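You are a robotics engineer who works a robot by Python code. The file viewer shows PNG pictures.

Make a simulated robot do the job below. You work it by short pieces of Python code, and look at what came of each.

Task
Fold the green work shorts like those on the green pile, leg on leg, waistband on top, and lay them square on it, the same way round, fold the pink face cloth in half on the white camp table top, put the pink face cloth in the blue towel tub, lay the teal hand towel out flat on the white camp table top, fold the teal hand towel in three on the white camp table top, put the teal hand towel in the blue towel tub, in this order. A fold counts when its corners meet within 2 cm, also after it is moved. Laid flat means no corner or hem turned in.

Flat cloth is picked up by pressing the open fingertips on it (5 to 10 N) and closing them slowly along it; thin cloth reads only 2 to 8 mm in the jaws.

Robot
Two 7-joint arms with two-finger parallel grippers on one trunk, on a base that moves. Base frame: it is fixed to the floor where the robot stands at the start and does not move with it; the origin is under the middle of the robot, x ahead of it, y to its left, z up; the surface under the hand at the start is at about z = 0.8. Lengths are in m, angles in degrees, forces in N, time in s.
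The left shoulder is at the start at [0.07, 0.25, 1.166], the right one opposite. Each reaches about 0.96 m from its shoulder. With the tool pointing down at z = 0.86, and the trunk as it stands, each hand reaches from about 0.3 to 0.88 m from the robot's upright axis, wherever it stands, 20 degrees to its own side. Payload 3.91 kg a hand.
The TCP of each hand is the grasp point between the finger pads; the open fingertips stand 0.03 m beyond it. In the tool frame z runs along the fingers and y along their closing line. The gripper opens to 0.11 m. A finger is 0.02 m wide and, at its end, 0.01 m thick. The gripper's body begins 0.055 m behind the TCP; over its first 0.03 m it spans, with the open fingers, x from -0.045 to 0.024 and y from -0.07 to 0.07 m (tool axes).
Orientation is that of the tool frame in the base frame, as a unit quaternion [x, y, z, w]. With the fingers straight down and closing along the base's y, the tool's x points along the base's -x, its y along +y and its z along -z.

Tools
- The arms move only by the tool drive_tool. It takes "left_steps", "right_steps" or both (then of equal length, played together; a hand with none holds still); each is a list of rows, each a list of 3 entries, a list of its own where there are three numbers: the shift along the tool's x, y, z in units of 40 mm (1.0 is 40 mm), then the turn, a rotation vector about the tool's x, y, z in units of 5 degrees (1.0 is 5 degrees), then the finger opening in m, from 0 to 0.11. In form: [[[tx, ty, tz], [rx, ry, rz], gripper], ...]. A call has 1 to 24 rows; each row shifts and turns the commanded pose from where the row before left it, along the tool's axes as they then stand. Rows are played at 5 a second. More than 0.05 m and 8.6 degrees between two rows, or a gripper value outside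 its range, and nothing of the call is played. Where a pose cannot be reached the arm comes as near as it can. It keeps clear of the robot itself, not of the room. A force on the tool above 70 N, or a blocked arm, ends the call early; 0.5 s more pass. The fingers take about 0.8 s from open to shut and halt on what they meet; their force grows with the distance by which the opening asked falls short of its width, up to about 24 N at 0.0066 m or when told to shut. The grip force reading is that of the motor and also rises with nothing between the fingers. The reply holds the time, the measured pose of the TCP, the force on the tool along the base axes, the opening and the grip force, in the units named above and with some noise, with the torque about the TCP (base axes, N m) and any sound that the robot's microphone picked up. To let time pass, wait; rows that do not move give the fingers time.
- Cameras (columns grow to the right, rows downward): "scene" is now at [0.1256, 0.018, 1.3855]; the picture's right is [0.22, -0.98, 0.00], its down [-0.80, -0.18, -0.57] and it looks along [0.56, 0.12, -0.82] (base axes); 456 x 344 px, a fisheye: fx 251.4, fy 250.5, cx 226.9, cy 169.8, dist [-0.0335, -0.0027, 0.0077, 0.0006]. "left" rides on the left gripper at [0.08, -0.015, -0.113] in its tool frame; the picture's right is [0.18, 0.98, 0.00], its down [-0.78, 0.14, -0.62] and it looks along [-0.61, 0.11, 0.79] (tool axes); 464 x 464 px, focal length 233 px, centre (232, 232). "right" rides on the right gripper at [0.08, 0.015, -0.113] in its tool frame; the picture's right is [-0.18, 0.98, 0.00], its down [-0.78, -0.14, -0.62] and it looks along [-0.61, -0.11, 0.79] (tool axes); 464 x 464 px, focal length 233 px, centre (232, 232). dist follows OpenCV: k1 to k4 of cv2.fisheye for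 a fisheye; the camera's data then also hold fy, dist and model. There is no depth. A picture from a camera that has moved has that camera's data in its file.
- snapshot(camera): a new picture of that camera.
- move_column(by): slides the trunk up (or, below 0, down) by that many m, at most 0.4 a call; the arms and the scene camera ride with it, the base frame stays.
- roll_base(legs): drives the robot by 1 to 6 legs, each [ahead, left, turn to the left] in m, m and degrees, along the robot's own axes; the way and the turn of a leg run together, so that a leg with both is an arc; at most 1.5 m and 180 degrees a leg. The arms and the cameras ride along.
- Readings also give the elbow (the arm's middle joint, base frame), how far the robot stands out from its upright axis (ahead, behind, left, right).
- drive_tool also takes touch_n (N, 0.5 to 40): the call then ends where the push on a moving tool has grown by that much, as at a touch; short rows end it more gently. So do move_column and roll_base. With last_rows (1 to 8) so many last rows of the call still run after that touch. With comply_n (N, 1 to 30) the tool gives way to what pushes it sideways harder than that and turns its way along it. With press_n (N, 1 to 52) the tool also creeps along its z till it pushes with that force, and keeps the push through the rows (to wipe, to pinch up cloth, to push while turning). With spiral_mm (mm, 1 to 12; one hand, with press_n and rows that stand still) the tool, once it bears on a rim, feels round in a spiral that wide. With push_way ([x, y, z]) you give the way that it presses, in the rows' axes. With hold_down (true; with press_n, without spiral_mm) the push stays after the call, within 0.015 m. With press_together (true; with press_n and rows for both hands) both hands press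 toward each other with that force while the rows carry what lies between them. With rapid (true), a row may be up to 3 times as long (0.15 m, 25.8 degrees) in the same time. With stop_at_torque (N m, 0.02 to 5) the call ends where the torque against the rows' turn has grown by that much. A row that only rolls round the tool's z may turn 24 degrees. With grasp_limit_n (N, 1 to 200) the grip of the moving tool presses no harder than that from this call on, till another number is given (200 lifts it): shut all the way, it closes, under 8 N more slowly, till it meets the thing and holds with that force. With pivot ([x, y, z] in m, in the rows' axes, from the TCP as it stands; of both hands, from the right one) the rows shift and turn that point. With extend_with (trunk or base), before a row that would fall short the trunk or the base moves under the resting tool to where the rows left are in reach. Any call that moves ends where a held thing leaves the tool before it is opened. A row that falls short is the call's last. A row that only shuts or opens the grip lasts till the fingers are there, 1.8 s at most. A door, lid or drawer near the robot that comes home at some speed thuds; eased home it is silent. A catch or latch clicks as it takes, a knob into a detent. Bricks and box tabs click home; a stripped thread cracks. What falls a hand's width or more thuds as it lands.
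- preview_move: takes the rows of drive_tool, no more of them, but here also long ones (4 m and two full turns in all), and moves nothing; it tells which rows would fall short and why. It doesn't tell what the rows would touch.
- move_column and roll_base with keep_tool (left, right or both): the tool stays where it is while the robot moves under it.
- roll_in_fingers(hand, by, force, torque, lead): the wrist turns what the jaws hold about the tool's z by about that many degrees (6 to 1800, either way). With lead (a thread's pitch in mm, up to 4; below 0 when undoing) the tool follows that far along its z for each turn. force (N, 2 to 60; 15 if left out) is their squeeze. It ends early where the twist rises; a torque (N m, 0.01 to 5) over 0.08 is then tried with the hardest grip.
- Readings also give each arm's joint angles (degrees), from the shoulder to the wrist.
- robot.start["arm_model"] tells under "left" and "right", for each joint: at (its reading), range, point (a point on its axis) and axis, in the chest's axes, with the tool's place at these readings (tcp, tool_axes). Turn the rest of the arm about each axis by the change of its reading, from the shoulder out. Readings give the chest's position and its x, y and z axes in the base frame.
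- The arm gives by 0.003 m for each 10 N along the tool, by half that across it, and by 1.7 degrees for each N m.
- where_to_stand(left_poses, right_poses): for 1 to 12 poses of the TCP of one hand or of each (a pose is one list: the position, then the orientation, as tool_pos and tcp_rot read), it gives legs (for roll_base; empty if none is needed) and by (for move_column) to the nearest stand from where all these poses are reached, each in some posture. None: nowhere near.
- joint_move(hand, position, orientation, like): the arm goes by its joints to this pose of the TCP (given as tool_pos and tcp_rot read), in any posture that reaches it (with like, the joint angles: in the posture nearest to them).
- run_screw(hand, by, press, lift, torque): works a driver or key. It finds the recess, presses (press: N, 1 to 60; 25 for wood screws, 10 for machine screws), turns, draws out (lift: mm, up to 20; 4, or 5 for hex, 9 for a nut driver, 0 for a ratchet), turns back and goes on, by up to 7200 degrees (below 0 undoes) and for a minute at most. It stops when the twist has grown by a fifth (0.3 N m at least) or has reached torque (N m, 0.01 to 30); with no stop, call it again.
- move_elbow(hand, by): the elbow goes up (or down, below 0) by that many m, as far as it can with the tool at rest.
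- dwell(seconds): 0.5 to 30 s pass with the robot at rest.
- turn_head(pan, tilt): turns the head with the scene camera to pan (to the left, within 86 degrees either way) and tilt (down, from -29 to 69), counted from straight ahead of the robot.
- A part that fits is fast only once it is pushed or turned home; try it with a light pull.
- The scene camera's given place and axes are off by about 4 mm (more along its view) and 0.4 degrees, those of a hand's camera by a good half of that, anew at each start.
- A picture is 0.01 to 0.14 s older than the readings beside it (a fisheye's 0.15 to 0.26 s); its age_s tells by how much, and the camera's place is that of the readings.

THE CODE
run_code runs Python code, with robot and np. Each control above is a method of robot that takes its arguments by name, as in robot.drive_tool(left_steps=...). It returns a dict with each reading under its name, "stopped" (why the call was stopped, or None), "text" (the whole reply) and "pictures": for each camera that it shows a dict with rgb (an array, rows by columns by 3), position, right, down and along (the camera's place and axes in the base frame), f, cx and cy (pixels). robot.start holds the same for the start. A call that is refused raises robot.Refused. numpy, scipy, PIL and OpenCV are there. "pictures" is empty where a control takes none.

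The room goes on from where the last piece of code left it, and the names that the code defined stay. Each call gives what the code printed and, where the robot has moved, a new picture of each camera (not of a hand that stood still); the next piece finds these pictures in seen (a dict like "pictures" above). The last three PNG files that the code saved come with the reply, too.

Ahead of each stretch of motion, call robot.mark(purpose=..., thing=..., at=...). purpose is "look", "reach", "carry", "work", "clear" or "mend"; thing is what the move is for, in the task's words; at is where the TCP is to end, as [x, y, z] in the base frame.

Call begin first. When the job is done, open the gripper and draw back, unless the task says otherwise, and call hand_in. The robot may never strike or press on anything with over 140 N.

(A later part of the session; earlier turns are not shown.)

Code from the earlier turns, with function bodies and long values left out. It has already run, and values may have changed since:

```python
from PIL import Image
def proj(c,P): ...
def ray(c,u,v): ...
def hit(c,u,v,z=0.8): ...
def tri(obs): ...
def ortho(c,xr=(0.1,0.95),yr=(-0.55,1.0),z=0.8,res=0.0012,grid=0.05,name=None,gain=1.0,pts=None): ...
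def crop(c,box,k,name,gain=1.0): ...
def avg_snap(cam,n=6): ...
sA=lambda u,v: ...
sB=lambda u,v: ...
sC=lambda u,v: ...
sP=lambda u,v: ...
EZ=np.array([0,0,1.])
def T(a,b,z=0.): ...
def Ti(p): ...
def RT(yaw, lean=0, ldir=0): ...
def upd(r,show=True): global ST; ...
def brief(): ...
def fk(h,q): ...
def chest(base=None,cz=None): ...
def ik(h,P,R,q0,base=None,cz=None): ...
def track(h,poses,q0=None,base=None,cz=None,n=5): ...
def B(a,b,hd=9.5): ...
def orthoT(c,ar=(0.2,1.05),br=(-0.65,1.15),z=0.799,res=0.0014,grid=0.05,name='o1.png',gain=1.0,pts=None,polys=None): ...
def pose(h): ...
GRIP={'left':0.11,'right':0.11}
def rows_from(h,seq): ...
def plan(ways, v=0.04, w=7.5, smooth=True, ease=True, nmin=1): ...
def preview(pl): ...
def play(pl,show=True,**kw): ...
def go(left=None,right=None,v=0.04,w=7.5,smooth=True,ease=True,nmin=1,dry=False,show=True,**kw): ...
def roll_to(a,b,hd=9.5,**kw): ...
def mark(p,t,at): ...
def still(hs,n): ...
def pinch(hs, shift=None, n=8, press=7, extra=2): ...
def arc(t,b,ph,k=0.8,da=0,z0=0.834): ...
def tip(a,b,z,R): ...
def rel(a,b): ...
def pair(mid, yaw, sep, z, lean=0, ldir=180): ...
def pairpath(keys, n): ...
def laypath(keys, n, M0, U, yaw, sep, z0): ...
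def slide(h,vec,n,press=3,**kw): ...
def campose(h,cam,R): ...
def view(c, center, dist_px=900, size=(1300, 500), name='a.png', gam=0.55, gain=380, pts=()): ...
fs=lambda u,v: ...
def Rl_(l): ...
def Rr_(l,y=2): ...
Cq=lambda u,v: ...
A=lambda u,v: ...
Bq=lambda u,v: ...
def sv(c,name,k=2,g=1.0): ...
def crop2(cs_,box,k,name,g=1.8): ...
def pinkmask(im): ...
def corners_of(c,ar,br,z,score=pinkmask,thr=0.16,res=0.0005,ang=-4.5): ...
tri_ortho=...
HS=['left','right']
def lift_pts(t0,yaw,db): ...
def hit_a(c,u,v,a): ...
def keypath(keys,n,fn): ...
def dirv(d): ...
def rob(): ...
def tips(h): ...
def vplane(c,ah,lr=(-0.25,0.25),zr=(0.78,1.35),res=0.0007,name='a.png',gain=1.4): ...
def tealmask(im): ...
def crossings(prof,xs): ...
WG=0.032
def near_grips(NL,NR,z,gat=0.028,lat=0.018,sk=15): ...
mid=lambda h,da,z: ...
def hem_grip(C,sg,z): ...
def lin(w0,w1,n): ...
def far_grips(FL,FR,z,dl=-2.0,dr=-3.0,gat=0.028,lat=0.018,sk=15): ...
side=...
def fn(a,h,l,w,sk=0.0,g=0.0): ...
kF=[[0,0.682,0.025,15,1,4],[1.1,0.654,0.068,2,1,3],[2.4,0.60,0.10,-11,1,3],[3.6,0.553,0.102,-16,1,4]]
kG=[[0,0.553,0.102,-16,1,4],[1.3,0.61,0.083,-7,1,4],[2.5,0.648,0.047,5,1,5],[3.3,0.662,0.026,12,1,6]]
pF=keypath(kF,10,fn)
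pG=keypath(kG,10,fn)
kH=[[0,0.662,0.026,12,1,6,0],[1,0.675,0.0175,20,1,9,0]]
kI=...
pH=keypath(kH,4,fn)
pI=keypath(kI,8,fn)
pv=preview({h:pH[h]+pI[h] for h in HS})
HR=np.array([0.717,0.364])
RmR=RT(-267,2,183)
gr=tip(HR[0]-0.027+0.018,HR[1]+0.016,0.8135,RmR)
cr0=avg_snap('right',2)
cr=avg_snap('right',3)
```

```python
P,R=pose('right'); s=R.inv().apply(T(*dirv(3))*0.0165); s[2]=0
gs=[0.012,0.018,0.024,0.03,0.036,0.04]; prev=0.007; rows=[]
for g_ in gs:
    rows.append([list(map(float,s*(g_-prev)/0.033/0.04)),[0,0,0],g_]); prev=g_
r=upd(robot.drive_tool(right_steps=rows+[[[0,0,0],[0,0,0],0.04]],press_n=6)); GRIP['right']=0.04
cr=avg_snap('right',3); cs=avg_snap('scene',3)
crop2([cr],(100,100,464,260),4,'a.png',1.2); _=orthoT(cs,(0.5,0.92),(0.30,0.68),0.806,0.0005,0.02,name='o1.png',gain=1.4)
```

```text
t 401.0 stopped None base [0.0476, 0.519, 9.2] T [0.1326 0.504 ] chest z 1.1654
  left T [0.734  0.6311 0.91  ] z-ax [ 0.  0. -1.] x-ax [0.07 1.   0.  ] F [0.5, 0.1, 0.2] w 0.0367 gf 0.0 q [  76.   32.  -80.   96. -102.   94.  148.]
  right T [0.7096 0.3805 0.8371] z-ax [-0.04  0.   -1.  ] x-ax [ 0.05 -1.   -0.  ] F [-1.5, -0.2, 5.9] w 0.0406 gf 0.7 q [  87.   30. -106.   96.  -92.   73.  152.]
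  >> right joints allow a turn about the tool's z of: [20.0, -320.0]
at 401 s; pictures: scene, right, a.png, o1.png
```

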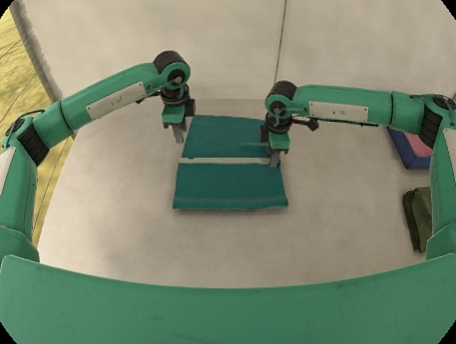

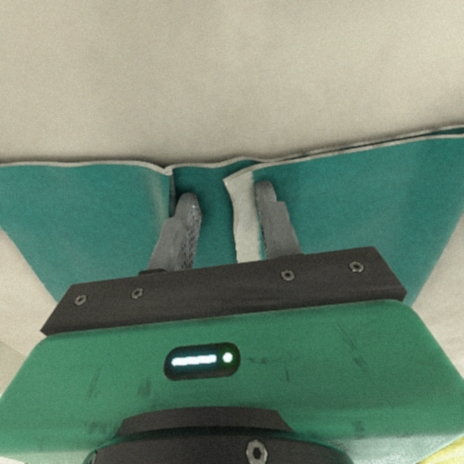

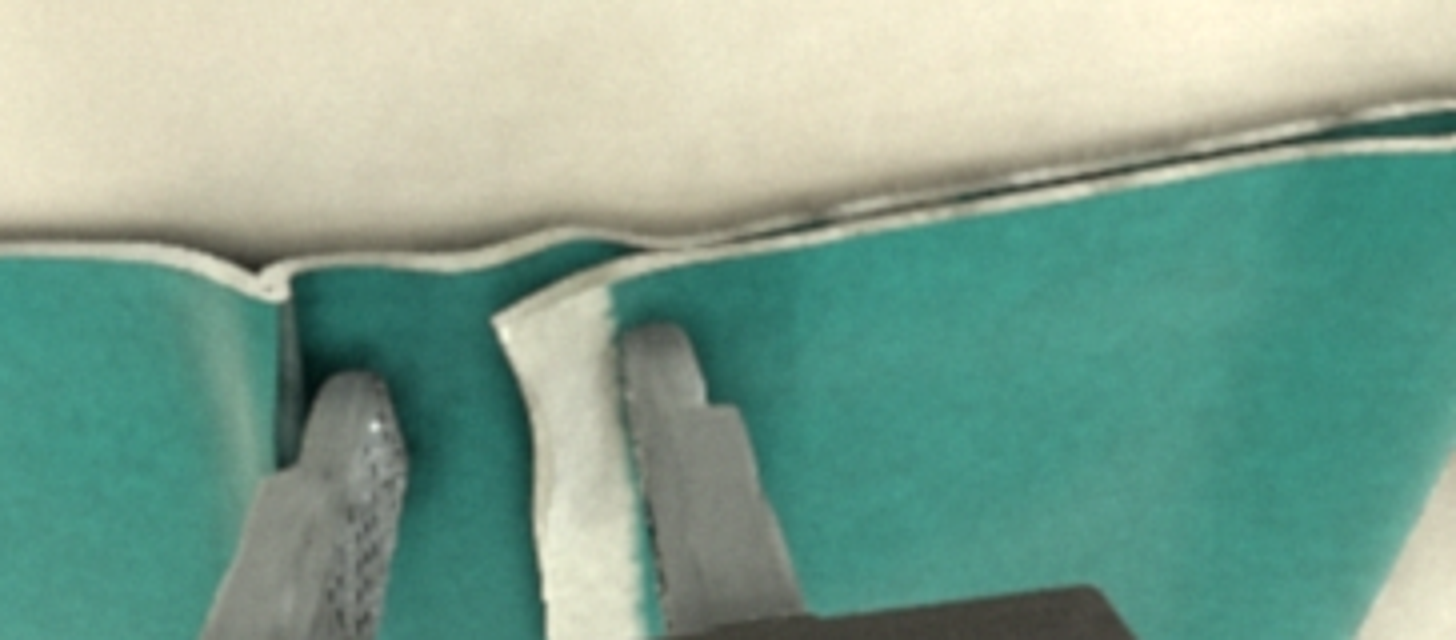

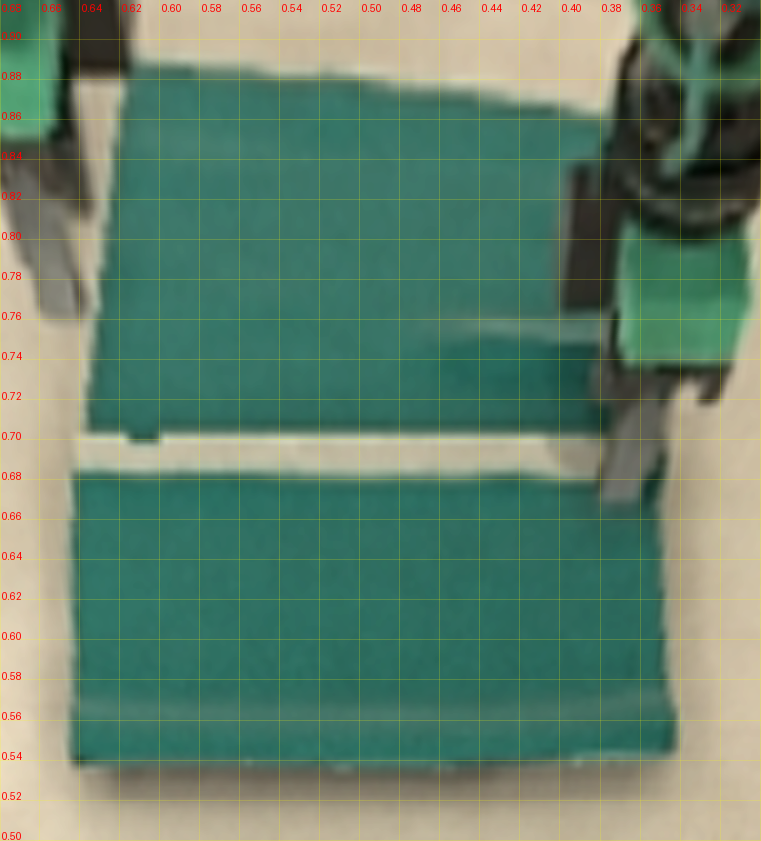

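```python
t0=tips('right'); Rn=RT(-266,7,3)
go(right=[(tip(t0[0],t0[1],t0[2]+0.0045,Rn),Rn,0.04)],v=0.01,w=5,show=False)
r=pinch(['right'],shift={'right':-T(*dirv(3))*0.0175},n=7,press=3)
cr=avg_snap('right',3)
crop2([cr],(100,100,464,260),4,'a.png',1.2); print(tips('right'))
```

```text
t 404.0 stopped None base [0.0476, 0.519, 9.3] T [0.1326 0.504 ] chest z 1.1654
  left T [0.7344 0.6313 0.9097] z-ax [ 0.01  0.   -1.  ] x-ax [0.07 1.   0.  ] F [0.5, -0.4, -0.2] w 0.0367 gf 0.1 q [  76.   32.  -80.   96. -102.   94.  148.]
  right T [0.6886 0.3799 0.8409] z-ax [ 0.13  0.   -0.99] x-ax [ 0.07 -1.    0.01] F [0.6, 1.2, 4.6] w 0.0047 gf 24.4 q [  88.   34. -108.  106. -105.   70.  162.]
  >> right joints allow a turn about the tool's z of: [10.0, -330.0]
[0.6926 0.38   0.8112]
at 404 s; pictures: scene, right, a.png
```

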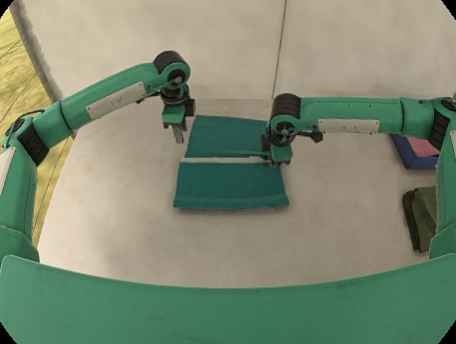

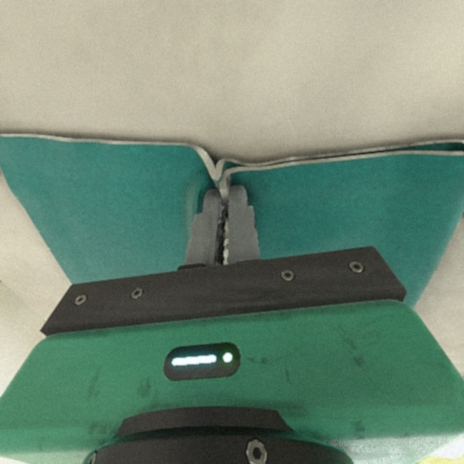

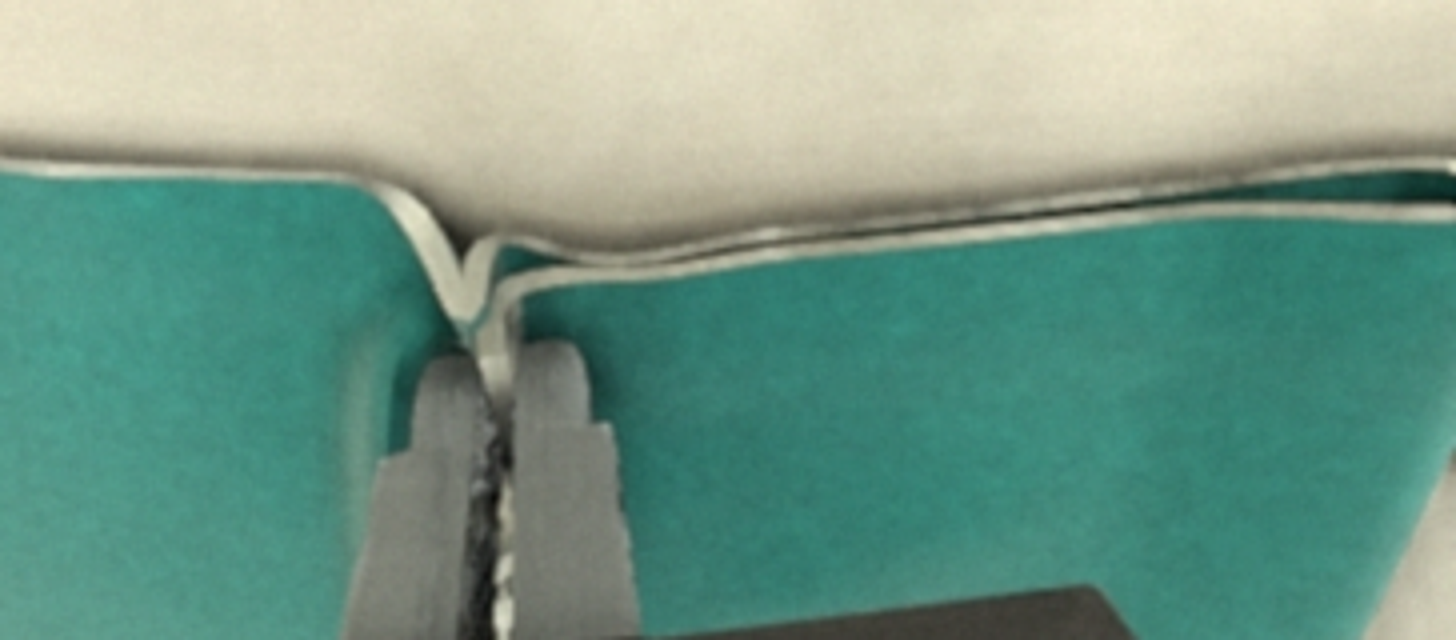

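```python
t0=tips('right'); Rn=RT(-266,2,3)
go(right=[(tip(t0[0]-0.008,t0[1],t0[2]+0.03,Rn),Rn,0.0)],v=0.012)
cr=avg_snap('right',3); cs=avg_snap('scene',3)
crop2([cr],(60,70,464,260),3,'a.png',1.2); _=orthoT(cs,(0.5,0.92),(0.28,0.68),0.806,0.0005,0.02,name='o1.png',gain=1.4)
```

```text
t 405.3 stopped None base [0.0476, 0.519, 9.3] T [0.1326 0.504 ] chest z 1.1654
  left T [0.7344 0.631  0.9097] z-ax [ 0.  0. -1.] x-ax [0.07 1.   0.  ] F [0.4, -0.2, -0.5] w 0.0367 gf 0.0 q [  76.   32.  -80.   96. -102.   94.  148.]
  right T [0.6831 0.3793 0.869 ] z-ax [ 0.03  0.01 -1.  ] x-ax [ 0.07 -1.   -0.  ] F [0.2, 0.2, -0.2] w 0.0047 gf 23.6 q [  90.   34. -106.  105.  -96.   74.  158.]
  >> right joints allow a turn about the tool's z of: [10.0, -330.0]
at 405 s; pictures: scene, right, a.png, o1.png
```

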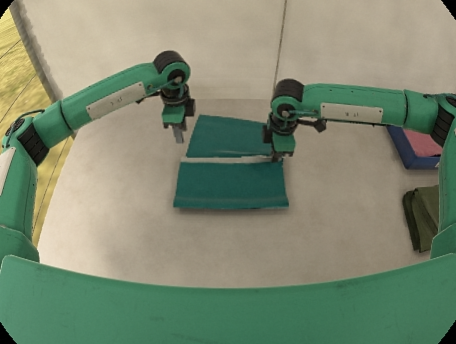

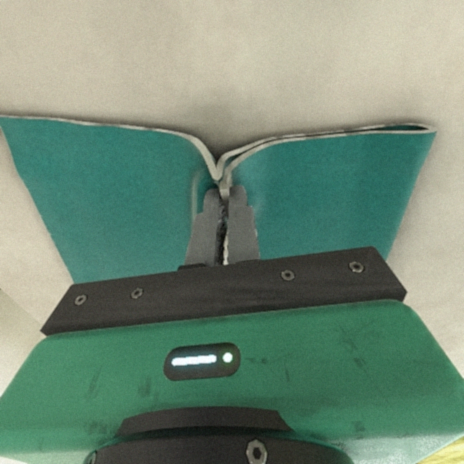

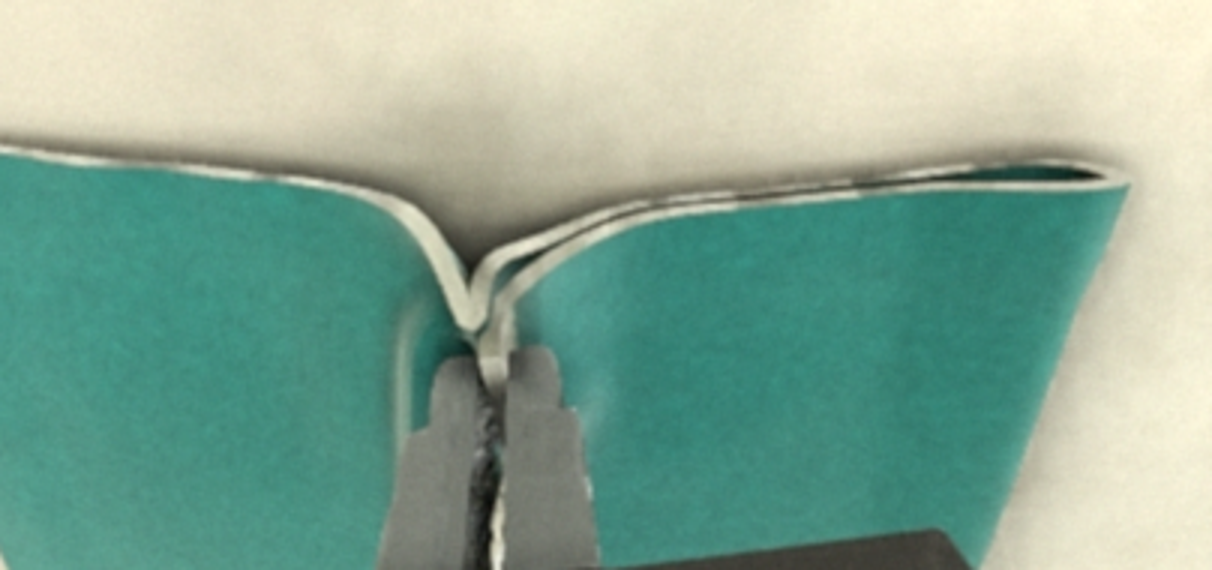

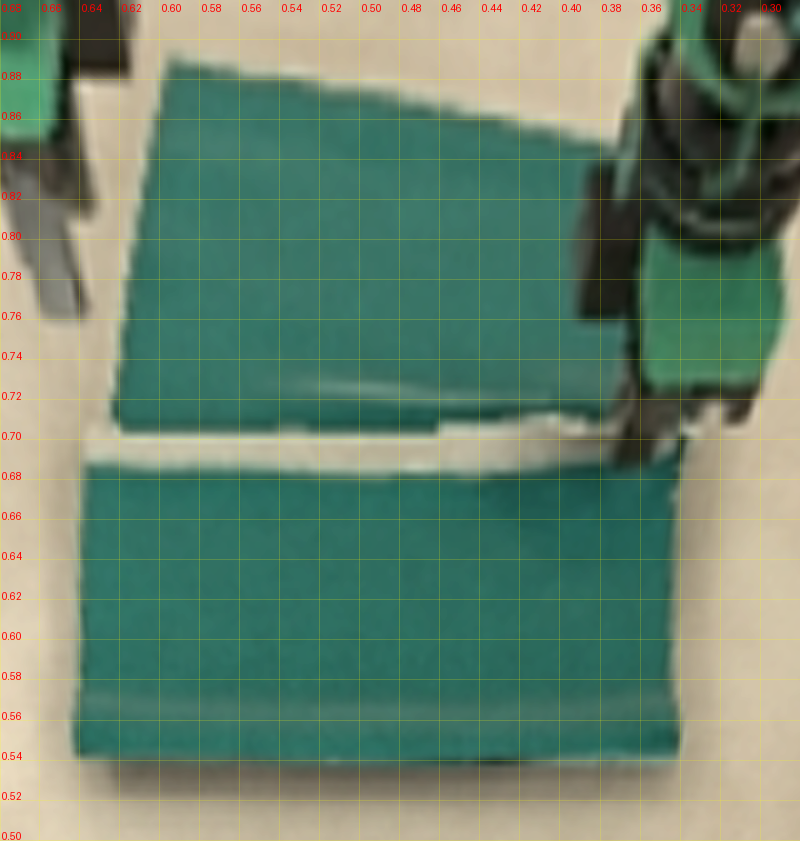

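```python
Rn=RT(-266,7,3); t1=np.array([0.6926,0.380,0.8135])
mark('mend','teal hand towel',T(0.865,0.47,0.87))
seq=lin(pose('right')+(0.0,),(tip(*t1,Rn),Rn,0.0),3)+lin((tip(*t1,Rn),Rn,0.004),(tip(t1[0]+0.018,t1[1],t1[2]+0.004,Rn),Rn,0.04),3)
play({'right':seq},show=False)
def far_grips2(FL,FR,z,dl,dr,gat=0.027,lat=0.018,sk=15,w=WG):
    out={}
    for h,C,sg,td,y0 in (('left',FL,-1,dl,-90),('right',FR,1,dr,-270)):
        cd=td+180-sg*sk; R=RT(cd-180+y0,3.5,cd); c=np.array(C)-dirv(td)*gat+dirv(td+90)*sg*lat-dirv(cd)*w/2
        out[h]=(tip(*c,z,R),R,w)
    return out
g=far_grips2((0.90,0.608),(0.862,0.325),0.845,-8,-9)
wl=[(T(0.76,0.625,0.905),RT(-92),0.034),g['left']]; wr=[(T(0.725,0.372,0.895),RT(-270),0.038),g['right']]
pv=go(left=wl,right=wr,dry=True); print(pv['text'][:300])
if 'every row' in pv['text']:
    go(left=wl,right=wr,v=0.03,w=5)
    cl=avg_snap('left',4); cr=avg_snap('right',4); cs=avg_snap('scene',4)
    orthoT(cl,(0.82,0.94),(0.54,0.66),0.803,0.0002,0.01,'o1.png',1.0,pts=[tips('left')]); orthoT(cr,(0.79,0.91),(0.29,0.41),0.803,0.0002,0.01,'o2.png',1.0,pts=[tips('right')])
    tri_ortho((cs,cl,cr),(0.5,0.95),(0.28,0.70),0.806,0.0009,name='a.png',gain=1.3)
```

```text
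rows 6 every row is in reach
every row is in reach
t 409.3 stopped None base [0.0475, 0.519, 9.3] T [0.1325 0.504 ] chest z 1.1675
  left T [0.8884 0.5963 0.8745] z-ax [-0.07 -0.01 -1.  ] x-ax [-0.13  0.99 -0.  ] F [0.7, -0.4, -0.3] w 0.0335 gf 0.1 q [  78.   10.  -80.   48. -102.   90.  134.]
  right T [0.8537 0.339  0.8747] z-ax [-0.06  0.03 -1.  ] x-ax [-0.4  -0.91 -0.  ] F [0.2, 0.2, 0.4] w 0.0308 gf 0.1 q [  88.   23. -102.   65.  -83.   78.  154.]
  >> left joints allow a turn about the tool's z of: [300.0, -40.0] | right joints allow a turn about the tool's z of: [20.0, -320.0]
at 409 s; pictures: scene, right, left, o1.png, o2.png, a.png
```

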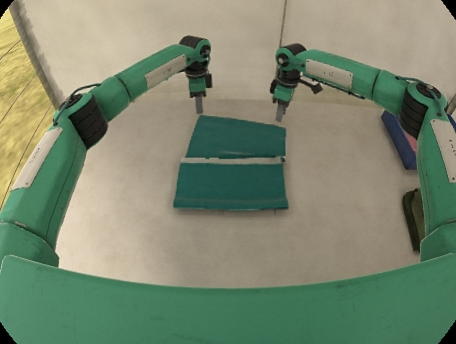

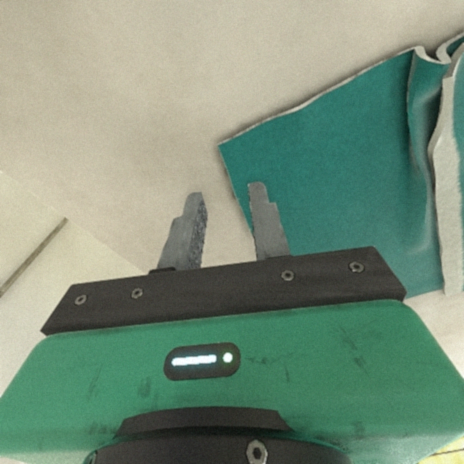

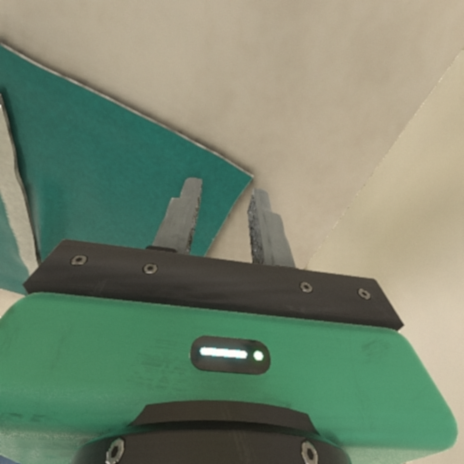

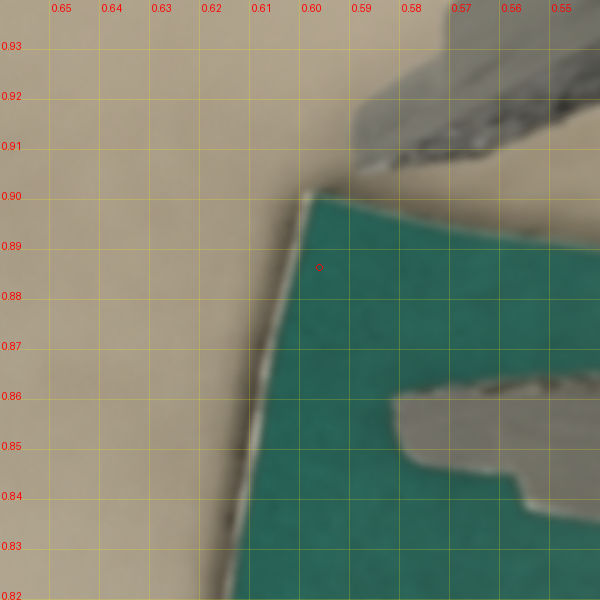

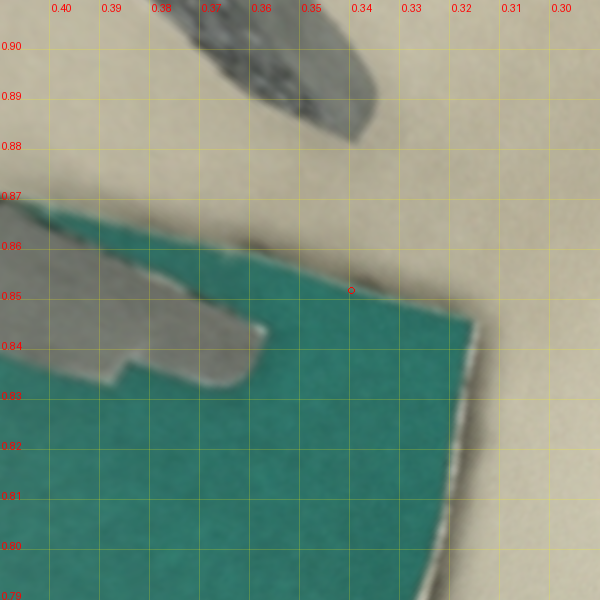

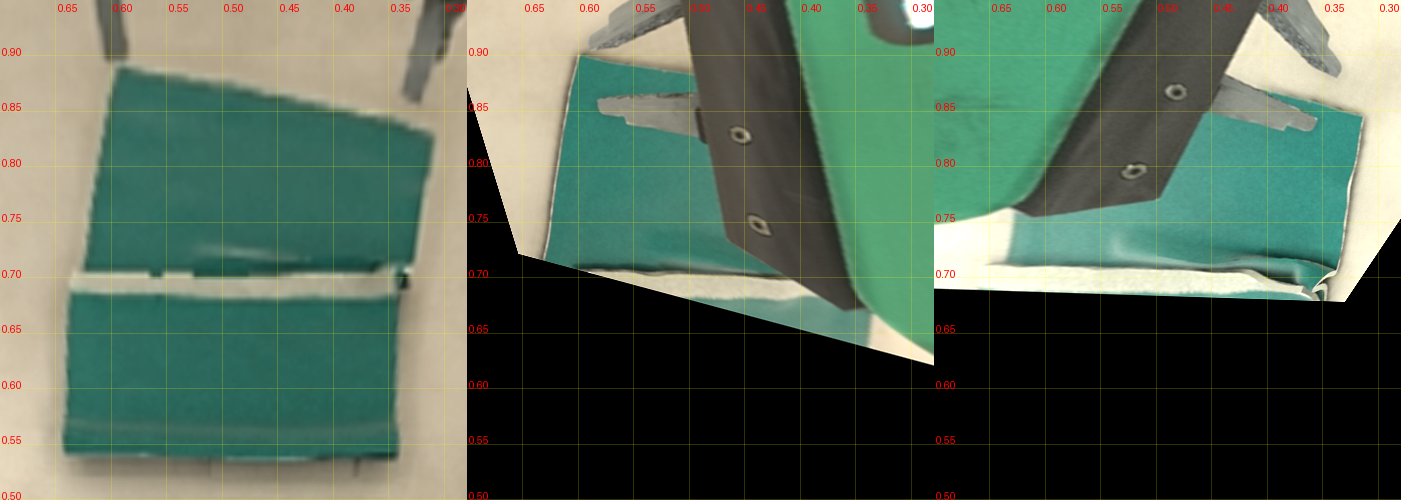

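```python
FL=np.array([0.9015,0.5985]); FR=np.array([0.8457,0.3147])
g=far_grips2(FL,FR,0.807,-11,-12,gat=0.0225,lat=0.017,sk=10,w=0.029)
go(left=[g['left']],right=[g['right']],v=0.018,show=False)
r=upd(robot.drive_tool(**still(HS,4),press_n=7))
r=pinch(HS,shift={'left':T(*dirv(179))*0.0122,'right':T(*dirv(158))*0.0122},n=6,press=7)
cl=avg_snap('left',3); cr=avg_snap('right',3)
crop2([cl,cr],(170,130,290,250),5,'a.png',1.3); print(tips('left'),tips('right'))
```

```text
t 412.5 stopped None base [0.0476, 0.519, 9.2] T [0.1326 0.504 ] chest z 1.1676
  left T [0.8921 0.5859 0.8319] z-ax [-0.06  0.   -1.  ] x-ax [ 0.02  1.   -0.  ] F [1.7, 0.2, 5.5] w 0.0296 gf 0.1 q [  75.    7.  -82.   42. -103.   86.  124.]
  right T [0.8421 0.3312 0.8333] z-ax [-0.06  0.03 -1.  ] x-ax [-0.38 -0.93 -0.  ] F [0.0, -0.3, 8.1] w 0.0312 gf 0.4 q [  84.   24. -103.   66.  -85.   75.  153.]
  >> left joints allow a turn about the tool's z of: [290.0, -50.0] | right joints allow a turn about the tool's z of: [20.0, -320.0]
t 414.3 stopped None base [0.0476, 0.519, 9.3] T [0.1326 0.504 ] chest z 1.1676
  left T [0.8797 0.5858 0.8323] z-ax [-0.06 -0.   -1.  ] x-ax [ 0.02  1.   -0.  ] F [2.6, -0.1, 8.5] w 0.0043 gf 24.0 q [  75.    9.  -82.   48. -103.   87.  126.]
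  right T [0.8311 0.336  0.8348] z-ax [-0.05  0.02 -1.  ] x-ax [-0.38 -0.93 -0.  ] F [1.6, 1.0, 6.3] w 0.0039 gf 3.2 q [  85.   25. -104.   69.  -86.   75.  155.]
  >> left joints allow a turn about the tool's z of: [290.0, -50.0] | right joints allow a turn about the tool's z of: [20.0, -320.0]
[0.8779 0.5858 0.8024] [0.8295 0.3368 0.8048]
at 414 s; pictures: scene, right, left, a.png
```

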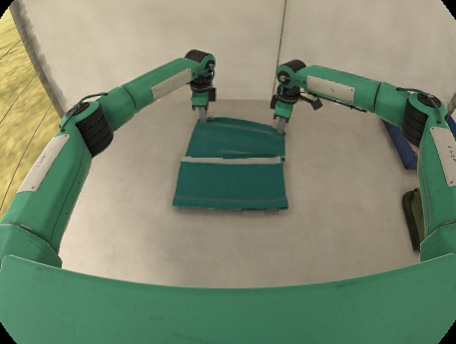

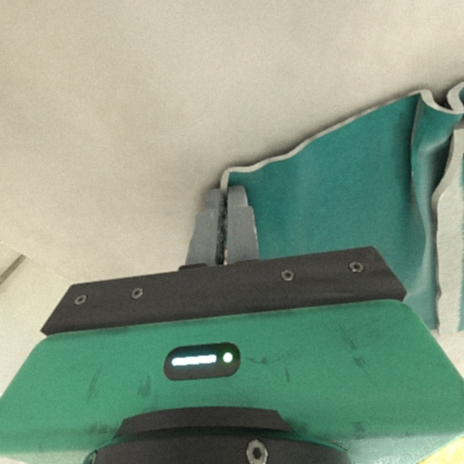

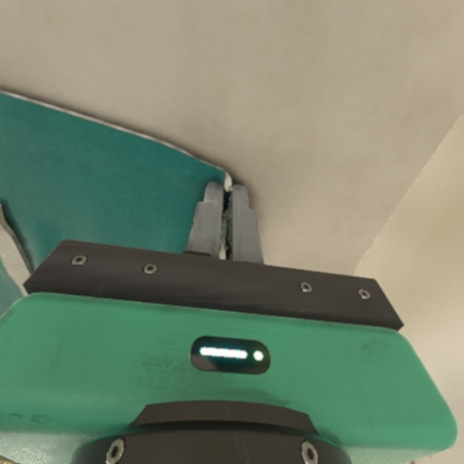

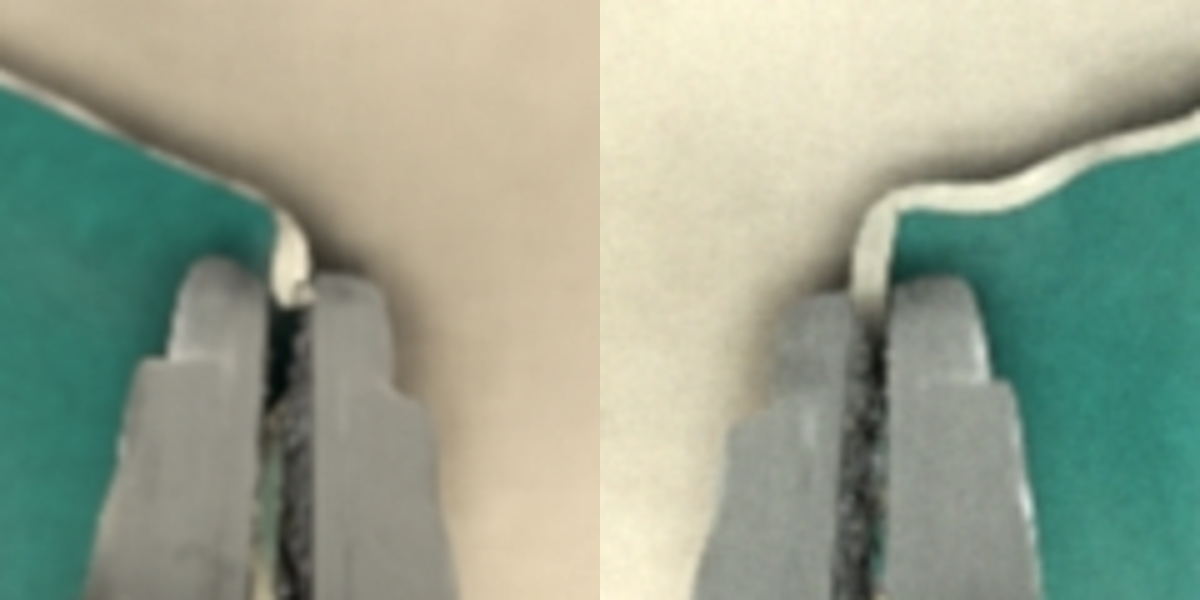

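```python
tl,tr=tips('left'),tips('right')
EL=np.array([0.888,0.630]); ER=np.array([0.890,0.374])
def fn(k,h,l):
    Rl=RT(-91,l,0); Rr=RT(-292+22*k,l,0)
    return {'left':(tip(*(tl[:2]+(EL-tl[:2])*np.array([k**2,k])),0.80+h,Rl),Rl,0),'right':(tip(*(tr[:2]+(ER-tr[:2])*k),0.80+h,Rr),Rr,0)}
pF=keypath([[0,0,0.004,-3],[1,0.2,0.022,0],[3,1,0.025,0]],11,fn); pv=preview(pF)
if 'every row' in pv['text']:
    mark('mend','teal hand towel',(pF['left'][-1][0]+pF['right'][-1][0])/2)
    r=play(pF)
    cl=avg_snap('left',3); cr=avg_snap('right',3); cs=avg_snap('scene',4)
    _=orthoT(cs,(0.52,0.92),(0.30,0.68),0.806,0.0005,0.02,name='o1.png',gain=1.4)
    crop2([cl,cr],(0,40,464,260),2,'a.png',1.2)
    tri_ortho((cl,cr),(0.65,0.93),(0.30,0.68),0.806,0.0006,name='o2.png',gain=1.2)
```

```text
rows 11 every row is in reach
t 417.7 stopped None base [0.0476, 0.519, 9.3] T [0.1326 0.504 ] chest z 1.1675
  left T [0.8872 0.6305 0.8521] z-ax [-0.  0. -1.] x-ax [0.02 1.   0.  ] F [1.0, -0.9, -0.1] w 0.0043 gf 23.7 q [  76.   16.  -81.   54. -104.   86.  127.]
  right T [0.8904 0.3726 0.8514] z-ax [-0. -0. -1.] x-ax [-0.01 -1.    0.  ] F [-0.1, 0.7, 0.3] w 0.0039 gf 3.3 q [  85.   15. -102.   53.  -86.   76.  128.]
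  >> left joints allow a turn about the tool's z of: [300.0, -50.0] | right joints allow a turn about the tool's z of: [40.0, -290.0]
at 418 s; pictures: scene, right, left, o1.png, a.png, o2.png
```

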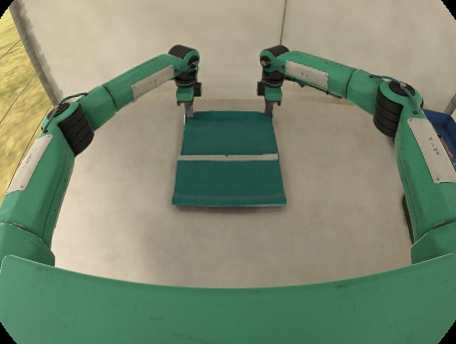

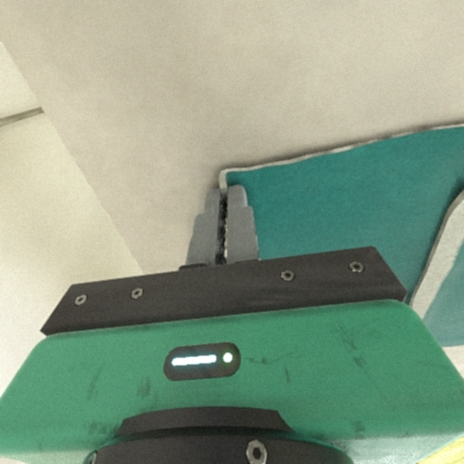

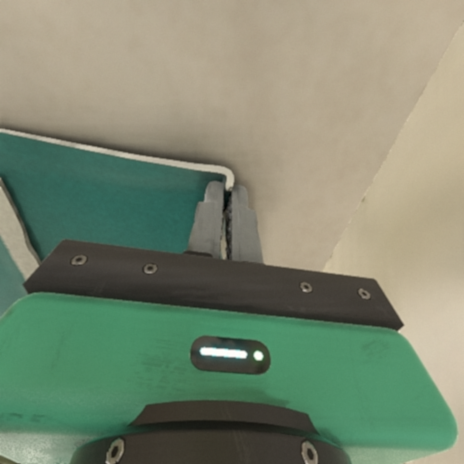

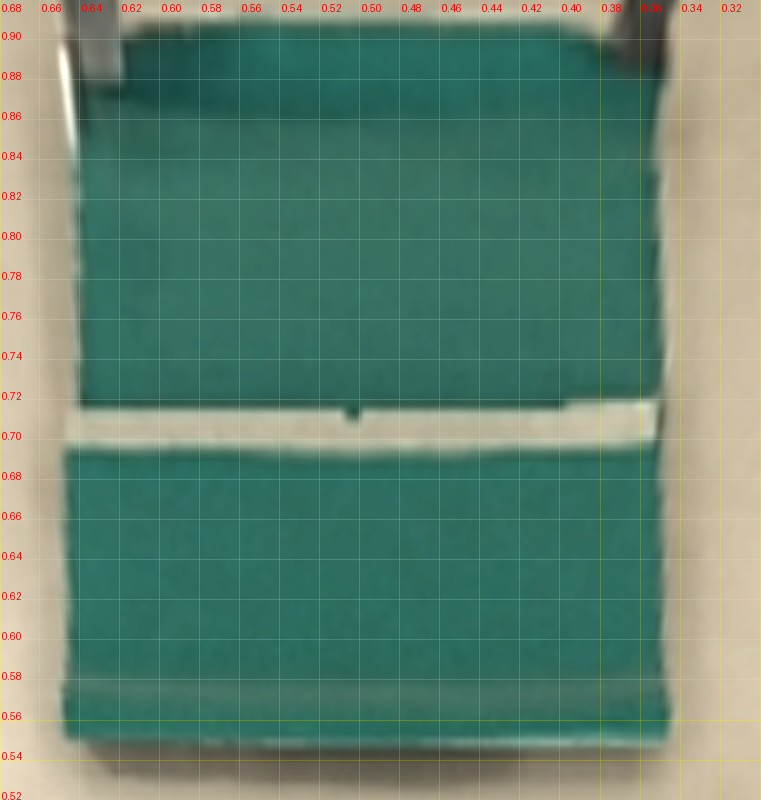

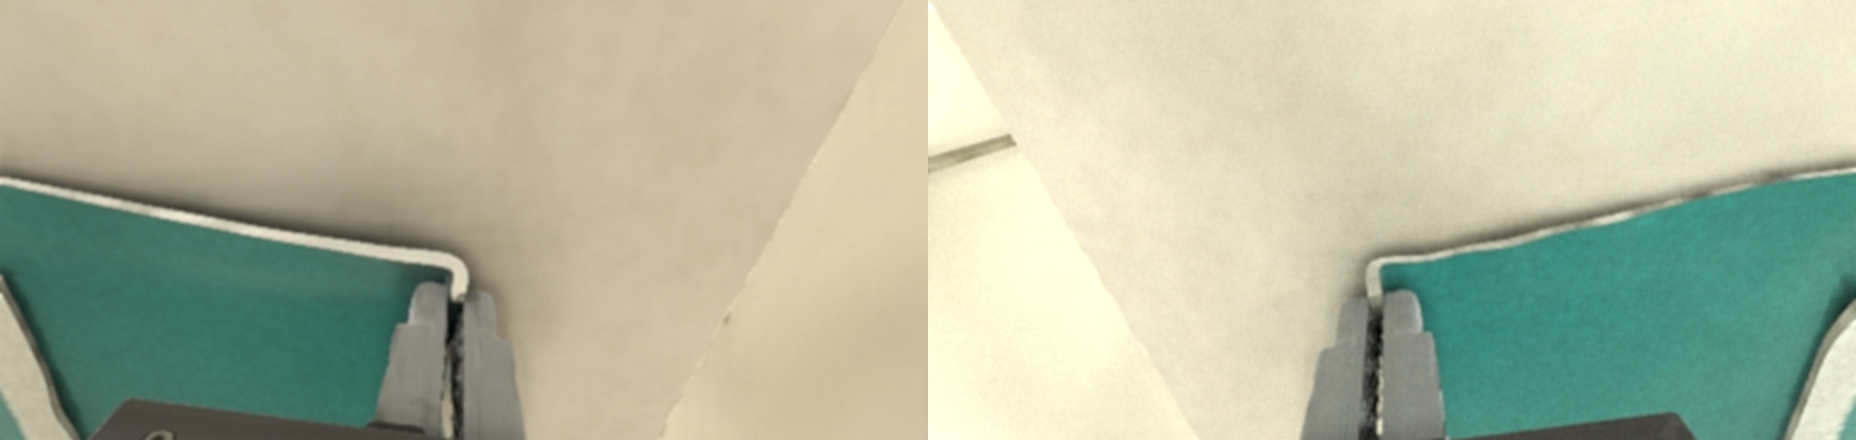

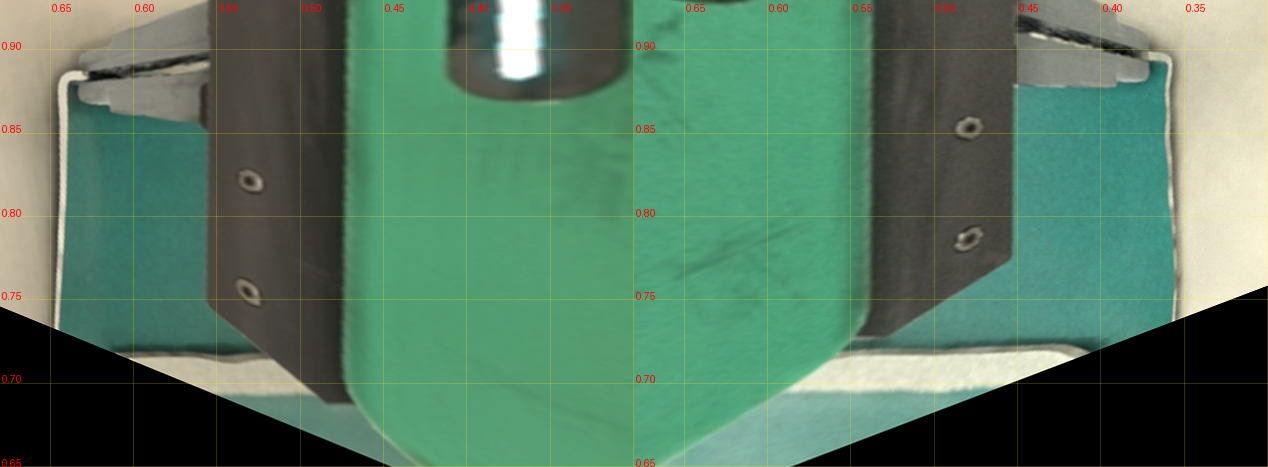

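```python
tl,tr=tips('left'),tips('right')
def fn(a,h,l,sk,w,g=0.0):
    Rl=RT(-91-sk,l,0); Rr=RT(-270+sk,l,0)
    return {'left':(tip(a+(tl[0]-0.889)*(1-w),tl[1]+0.002*w,0.80+h,Rl),Rl,g),'right':(tip(a+(tr[0]-0.889)*(1-w),tr[1]+0.002*w,0.80+h,Rr),Rr,g)}
pF=keypath([[0,0.889,0.022,0,0,0],[1,0.865,0.06,-5,0,0.4],[2.4,0.805,0.112,-4,0,0.9],[3.8,0.735,0.132,0,1,1]],10,fn); pv=preview(pF)
if 'every row' in pv['text']:
    mark('work','teal hand towel',T(0.57,0.505,0.85))
    r=play(pF)
    cl=avg_snap('left',3); cr=avg_snap('right',3); cs=avg_snap('scene',3)
    crop2([cl],(50,80,290,200),5,'a.png',1.3); crop2([cr],(180,80,420,200),5,'b.png',1.1); crop2([cs],(150,95,310,220),7,'c.png',1.5)
```

```text
rows 10 every row is in reach
t 420.9 stopped None base [0.0476, 0.519, 9.3] T [0.1326 0.504 ] chest z 1.1674
  left T [0.7358 0.632  0.9611] z-ax [ 0.  0. -1.] x-ax [0.03 1.   0.  ] F [0.6, -0.1, -0.1] w 0.0039 gf 23.9 q [ 79.  32. -77.  96. -99.  98. 151.]
  right T [0.7348 0.3745 0.9625] z-ax [-0. -0. -1.] x-ax [ 0.02 -1.    0.  ] F [0.1, 0.5, 0.3] w 0.0039 gf 2.6 q [  96.   32. -100.   96.  -86.   83.  152.]
  >> left joints allow a turn about the tool's z of: [320.0, -20.0] | right joints allow a turn about the tool's z of: [20.0, -320.0]
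at 421 s; pictures: scene, right, left, a.png, b.png, c.png
```

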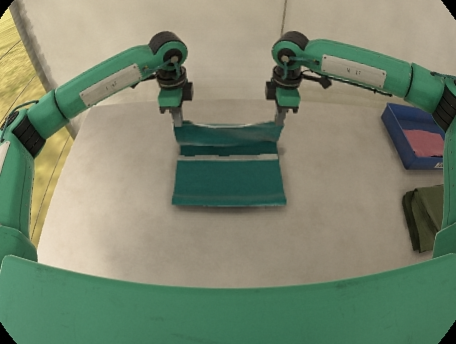

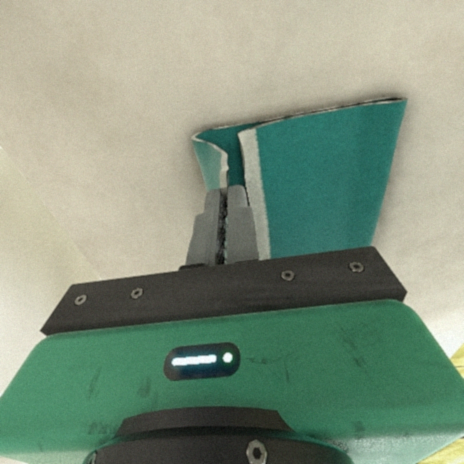

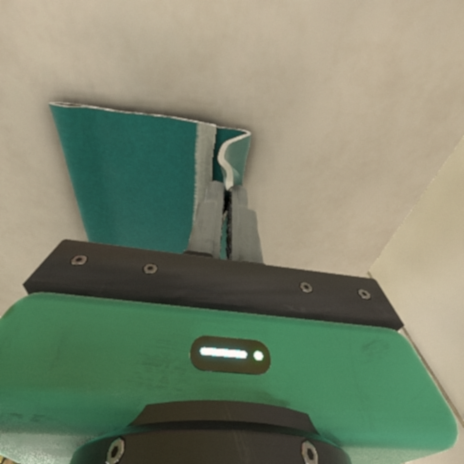

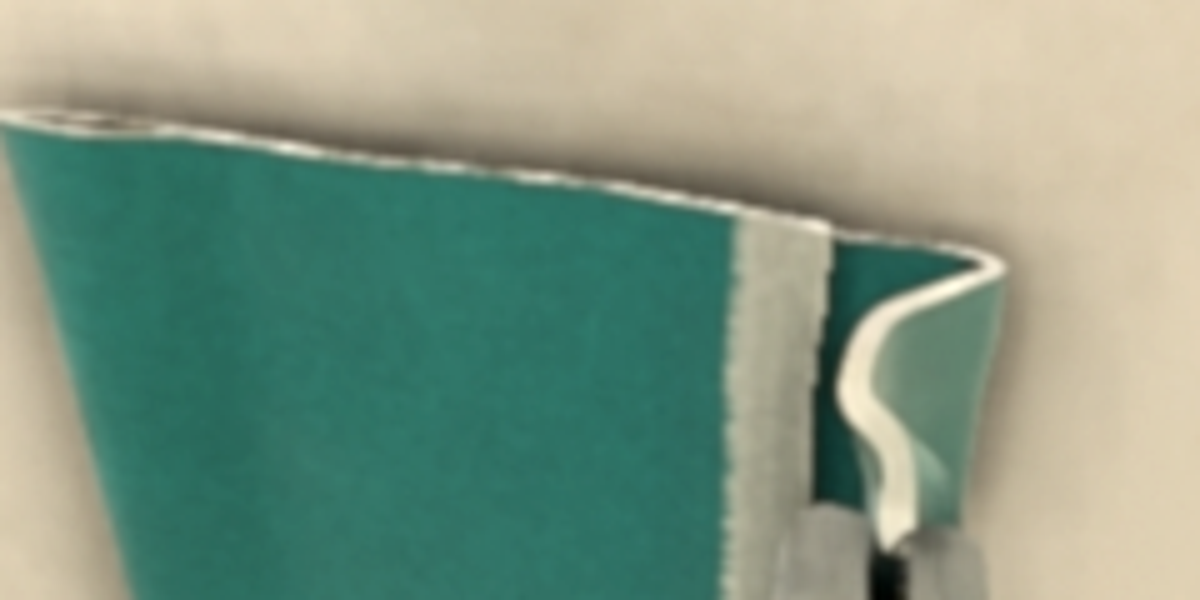

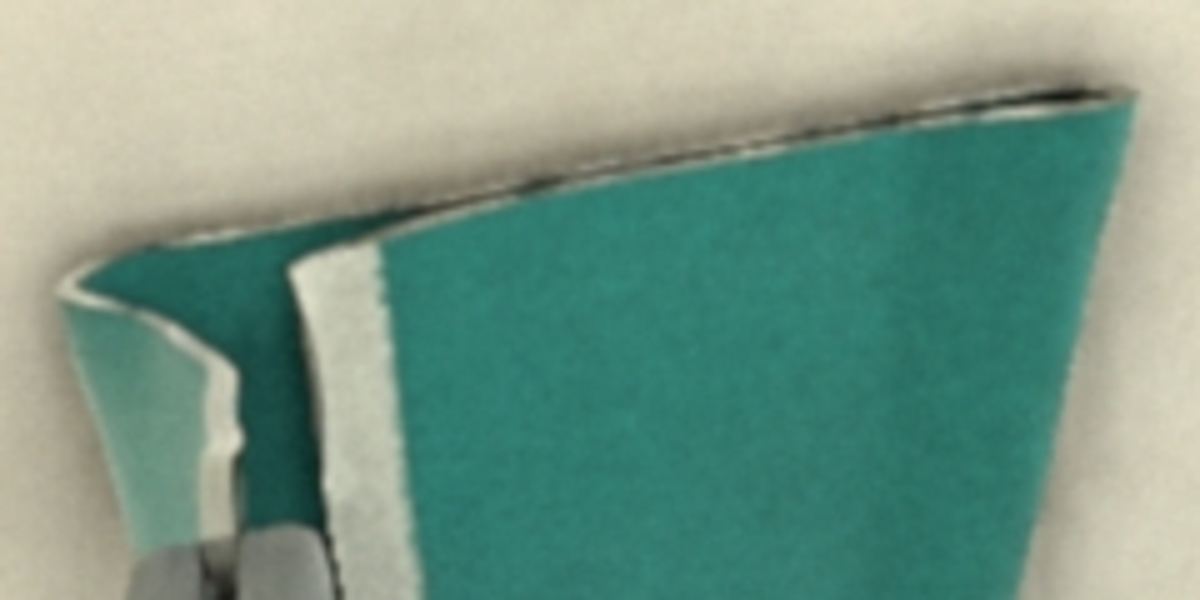

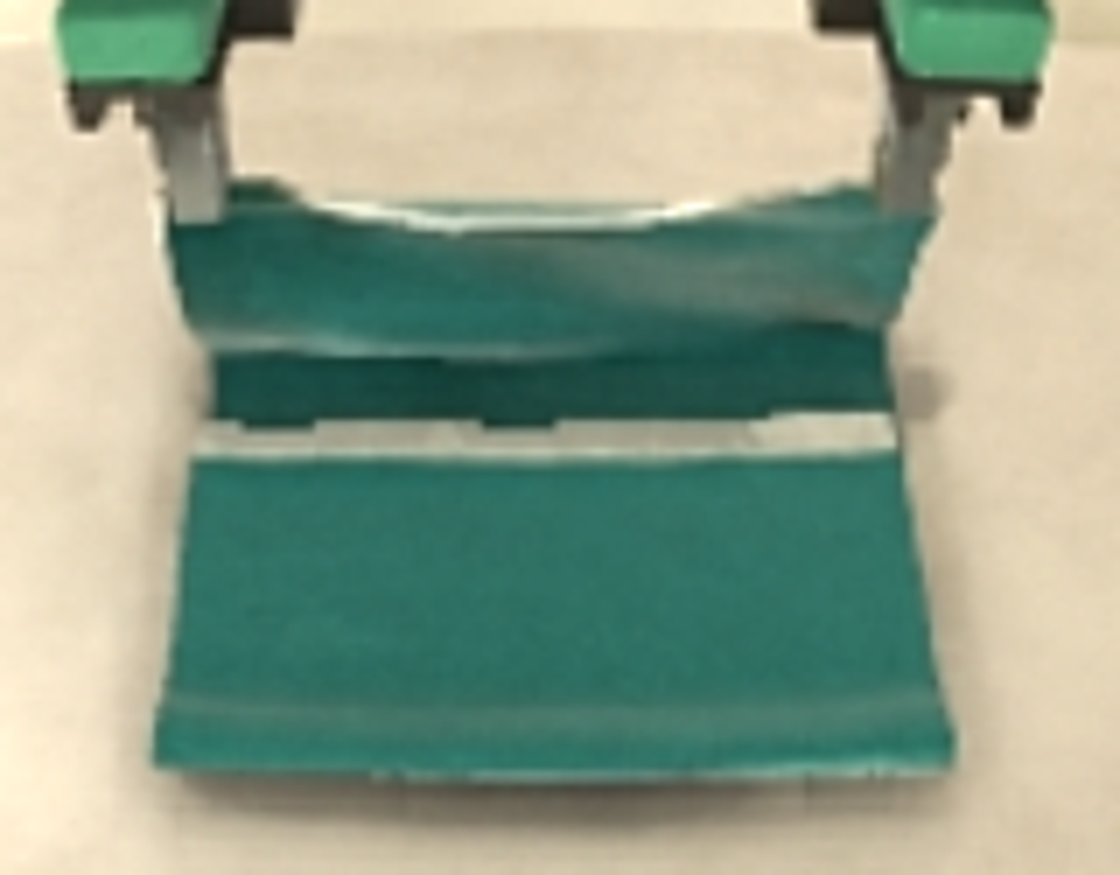

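```python
for nm,c,(u,v),z in (('L hem',cl,(216.4,125.6),0.809),('L hinge',cl,(50,103.6),0.808),('R hem',cr,(238,133.6),0.814),('R hinge',cr,(407.4,99),0.808)): print(nm,np.round(Ti(hit(c,u,v,z)),4))
def fn(a,h,l,sk,w,g=0.0):
    Rl=RT(-91-sk*0.6,l,0); Rr=RT(-270+sk,l,0)
    return {'left':(tip(a+0.002*w,tl[1]+0.002,0.80+h,Rl),Rl,g),'right':(tip(a-0.002*w,tr[1]+0.002-0.002*w,0.80+h,Rr),Rr,g)}
pF=keypath([[0,0.735,0.132,0,1,0],[1.4,0.665,0.116,4,5,0.5],[2.8,0.61,0.072,8,11,1],[3.7,0.587,0.04,10,14,1]],11,fn); pv=preview(pF); print(pv['text'][:400])
if 'every row' in pv['text']:
    r=play(pF)
    cl=avg_snap('left',3); cr=avg_snap('right',3)
    Image.fromarray(np.vstack([side(cl,0.649,(0.52,0.78),(0.78,0.86),0.0002),side(cr,0.357,(0.52,0.78),(0.78,0.86),0.0002,1.1)])).save('a.png')
    tri_ortho((cl,cr),(0.52,0.78),(0.30,0.70),0.812,0.0006,name='o2.png',gain=1.2,grid=0.02)
```

```text
L hem [0.7178 0.6473 0.809 ]
L hinge [0.5495 0.6438 0.808 ]
R hem [0.7263 0.3649 0.814 ]
R hinge [0.5526 0.3609 0.808 ]
rows 11 every row is in reach
every row is in reach
t 424.0 stopped None base [0.0476, 0.519, 9.3] T [0.1326 0.504 ] chest z 1.1655
  left T [0.583  0.6328 0.8703] z-ax [ 0.17  0.   -0.99] x-ax [0.16 0.99 0.03] F [1.0, -0.6, 0.1] w 0.0039 gf 23.3 q [  69.   41.  -85.  127. -119.   91.  165.]
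  right T [0.5801 0.3727 0.8699] z-ax [ 0.17 -0.   -0.99] x-ax [ 0.24 -0.97  0.04] F [0.2, 0.6, 0.5] w 0.0035 gf 3.3 q [  91.   38. -110.  127. -112.   74.  169.]
  >> left joints allow a turn about the tool's z of: [350.0, -10.0] | right joints allow a turn about the tool's z of: [10.0, -350.0]
at 424 s; pictures: scene, right, left, a.png, o2.png
```

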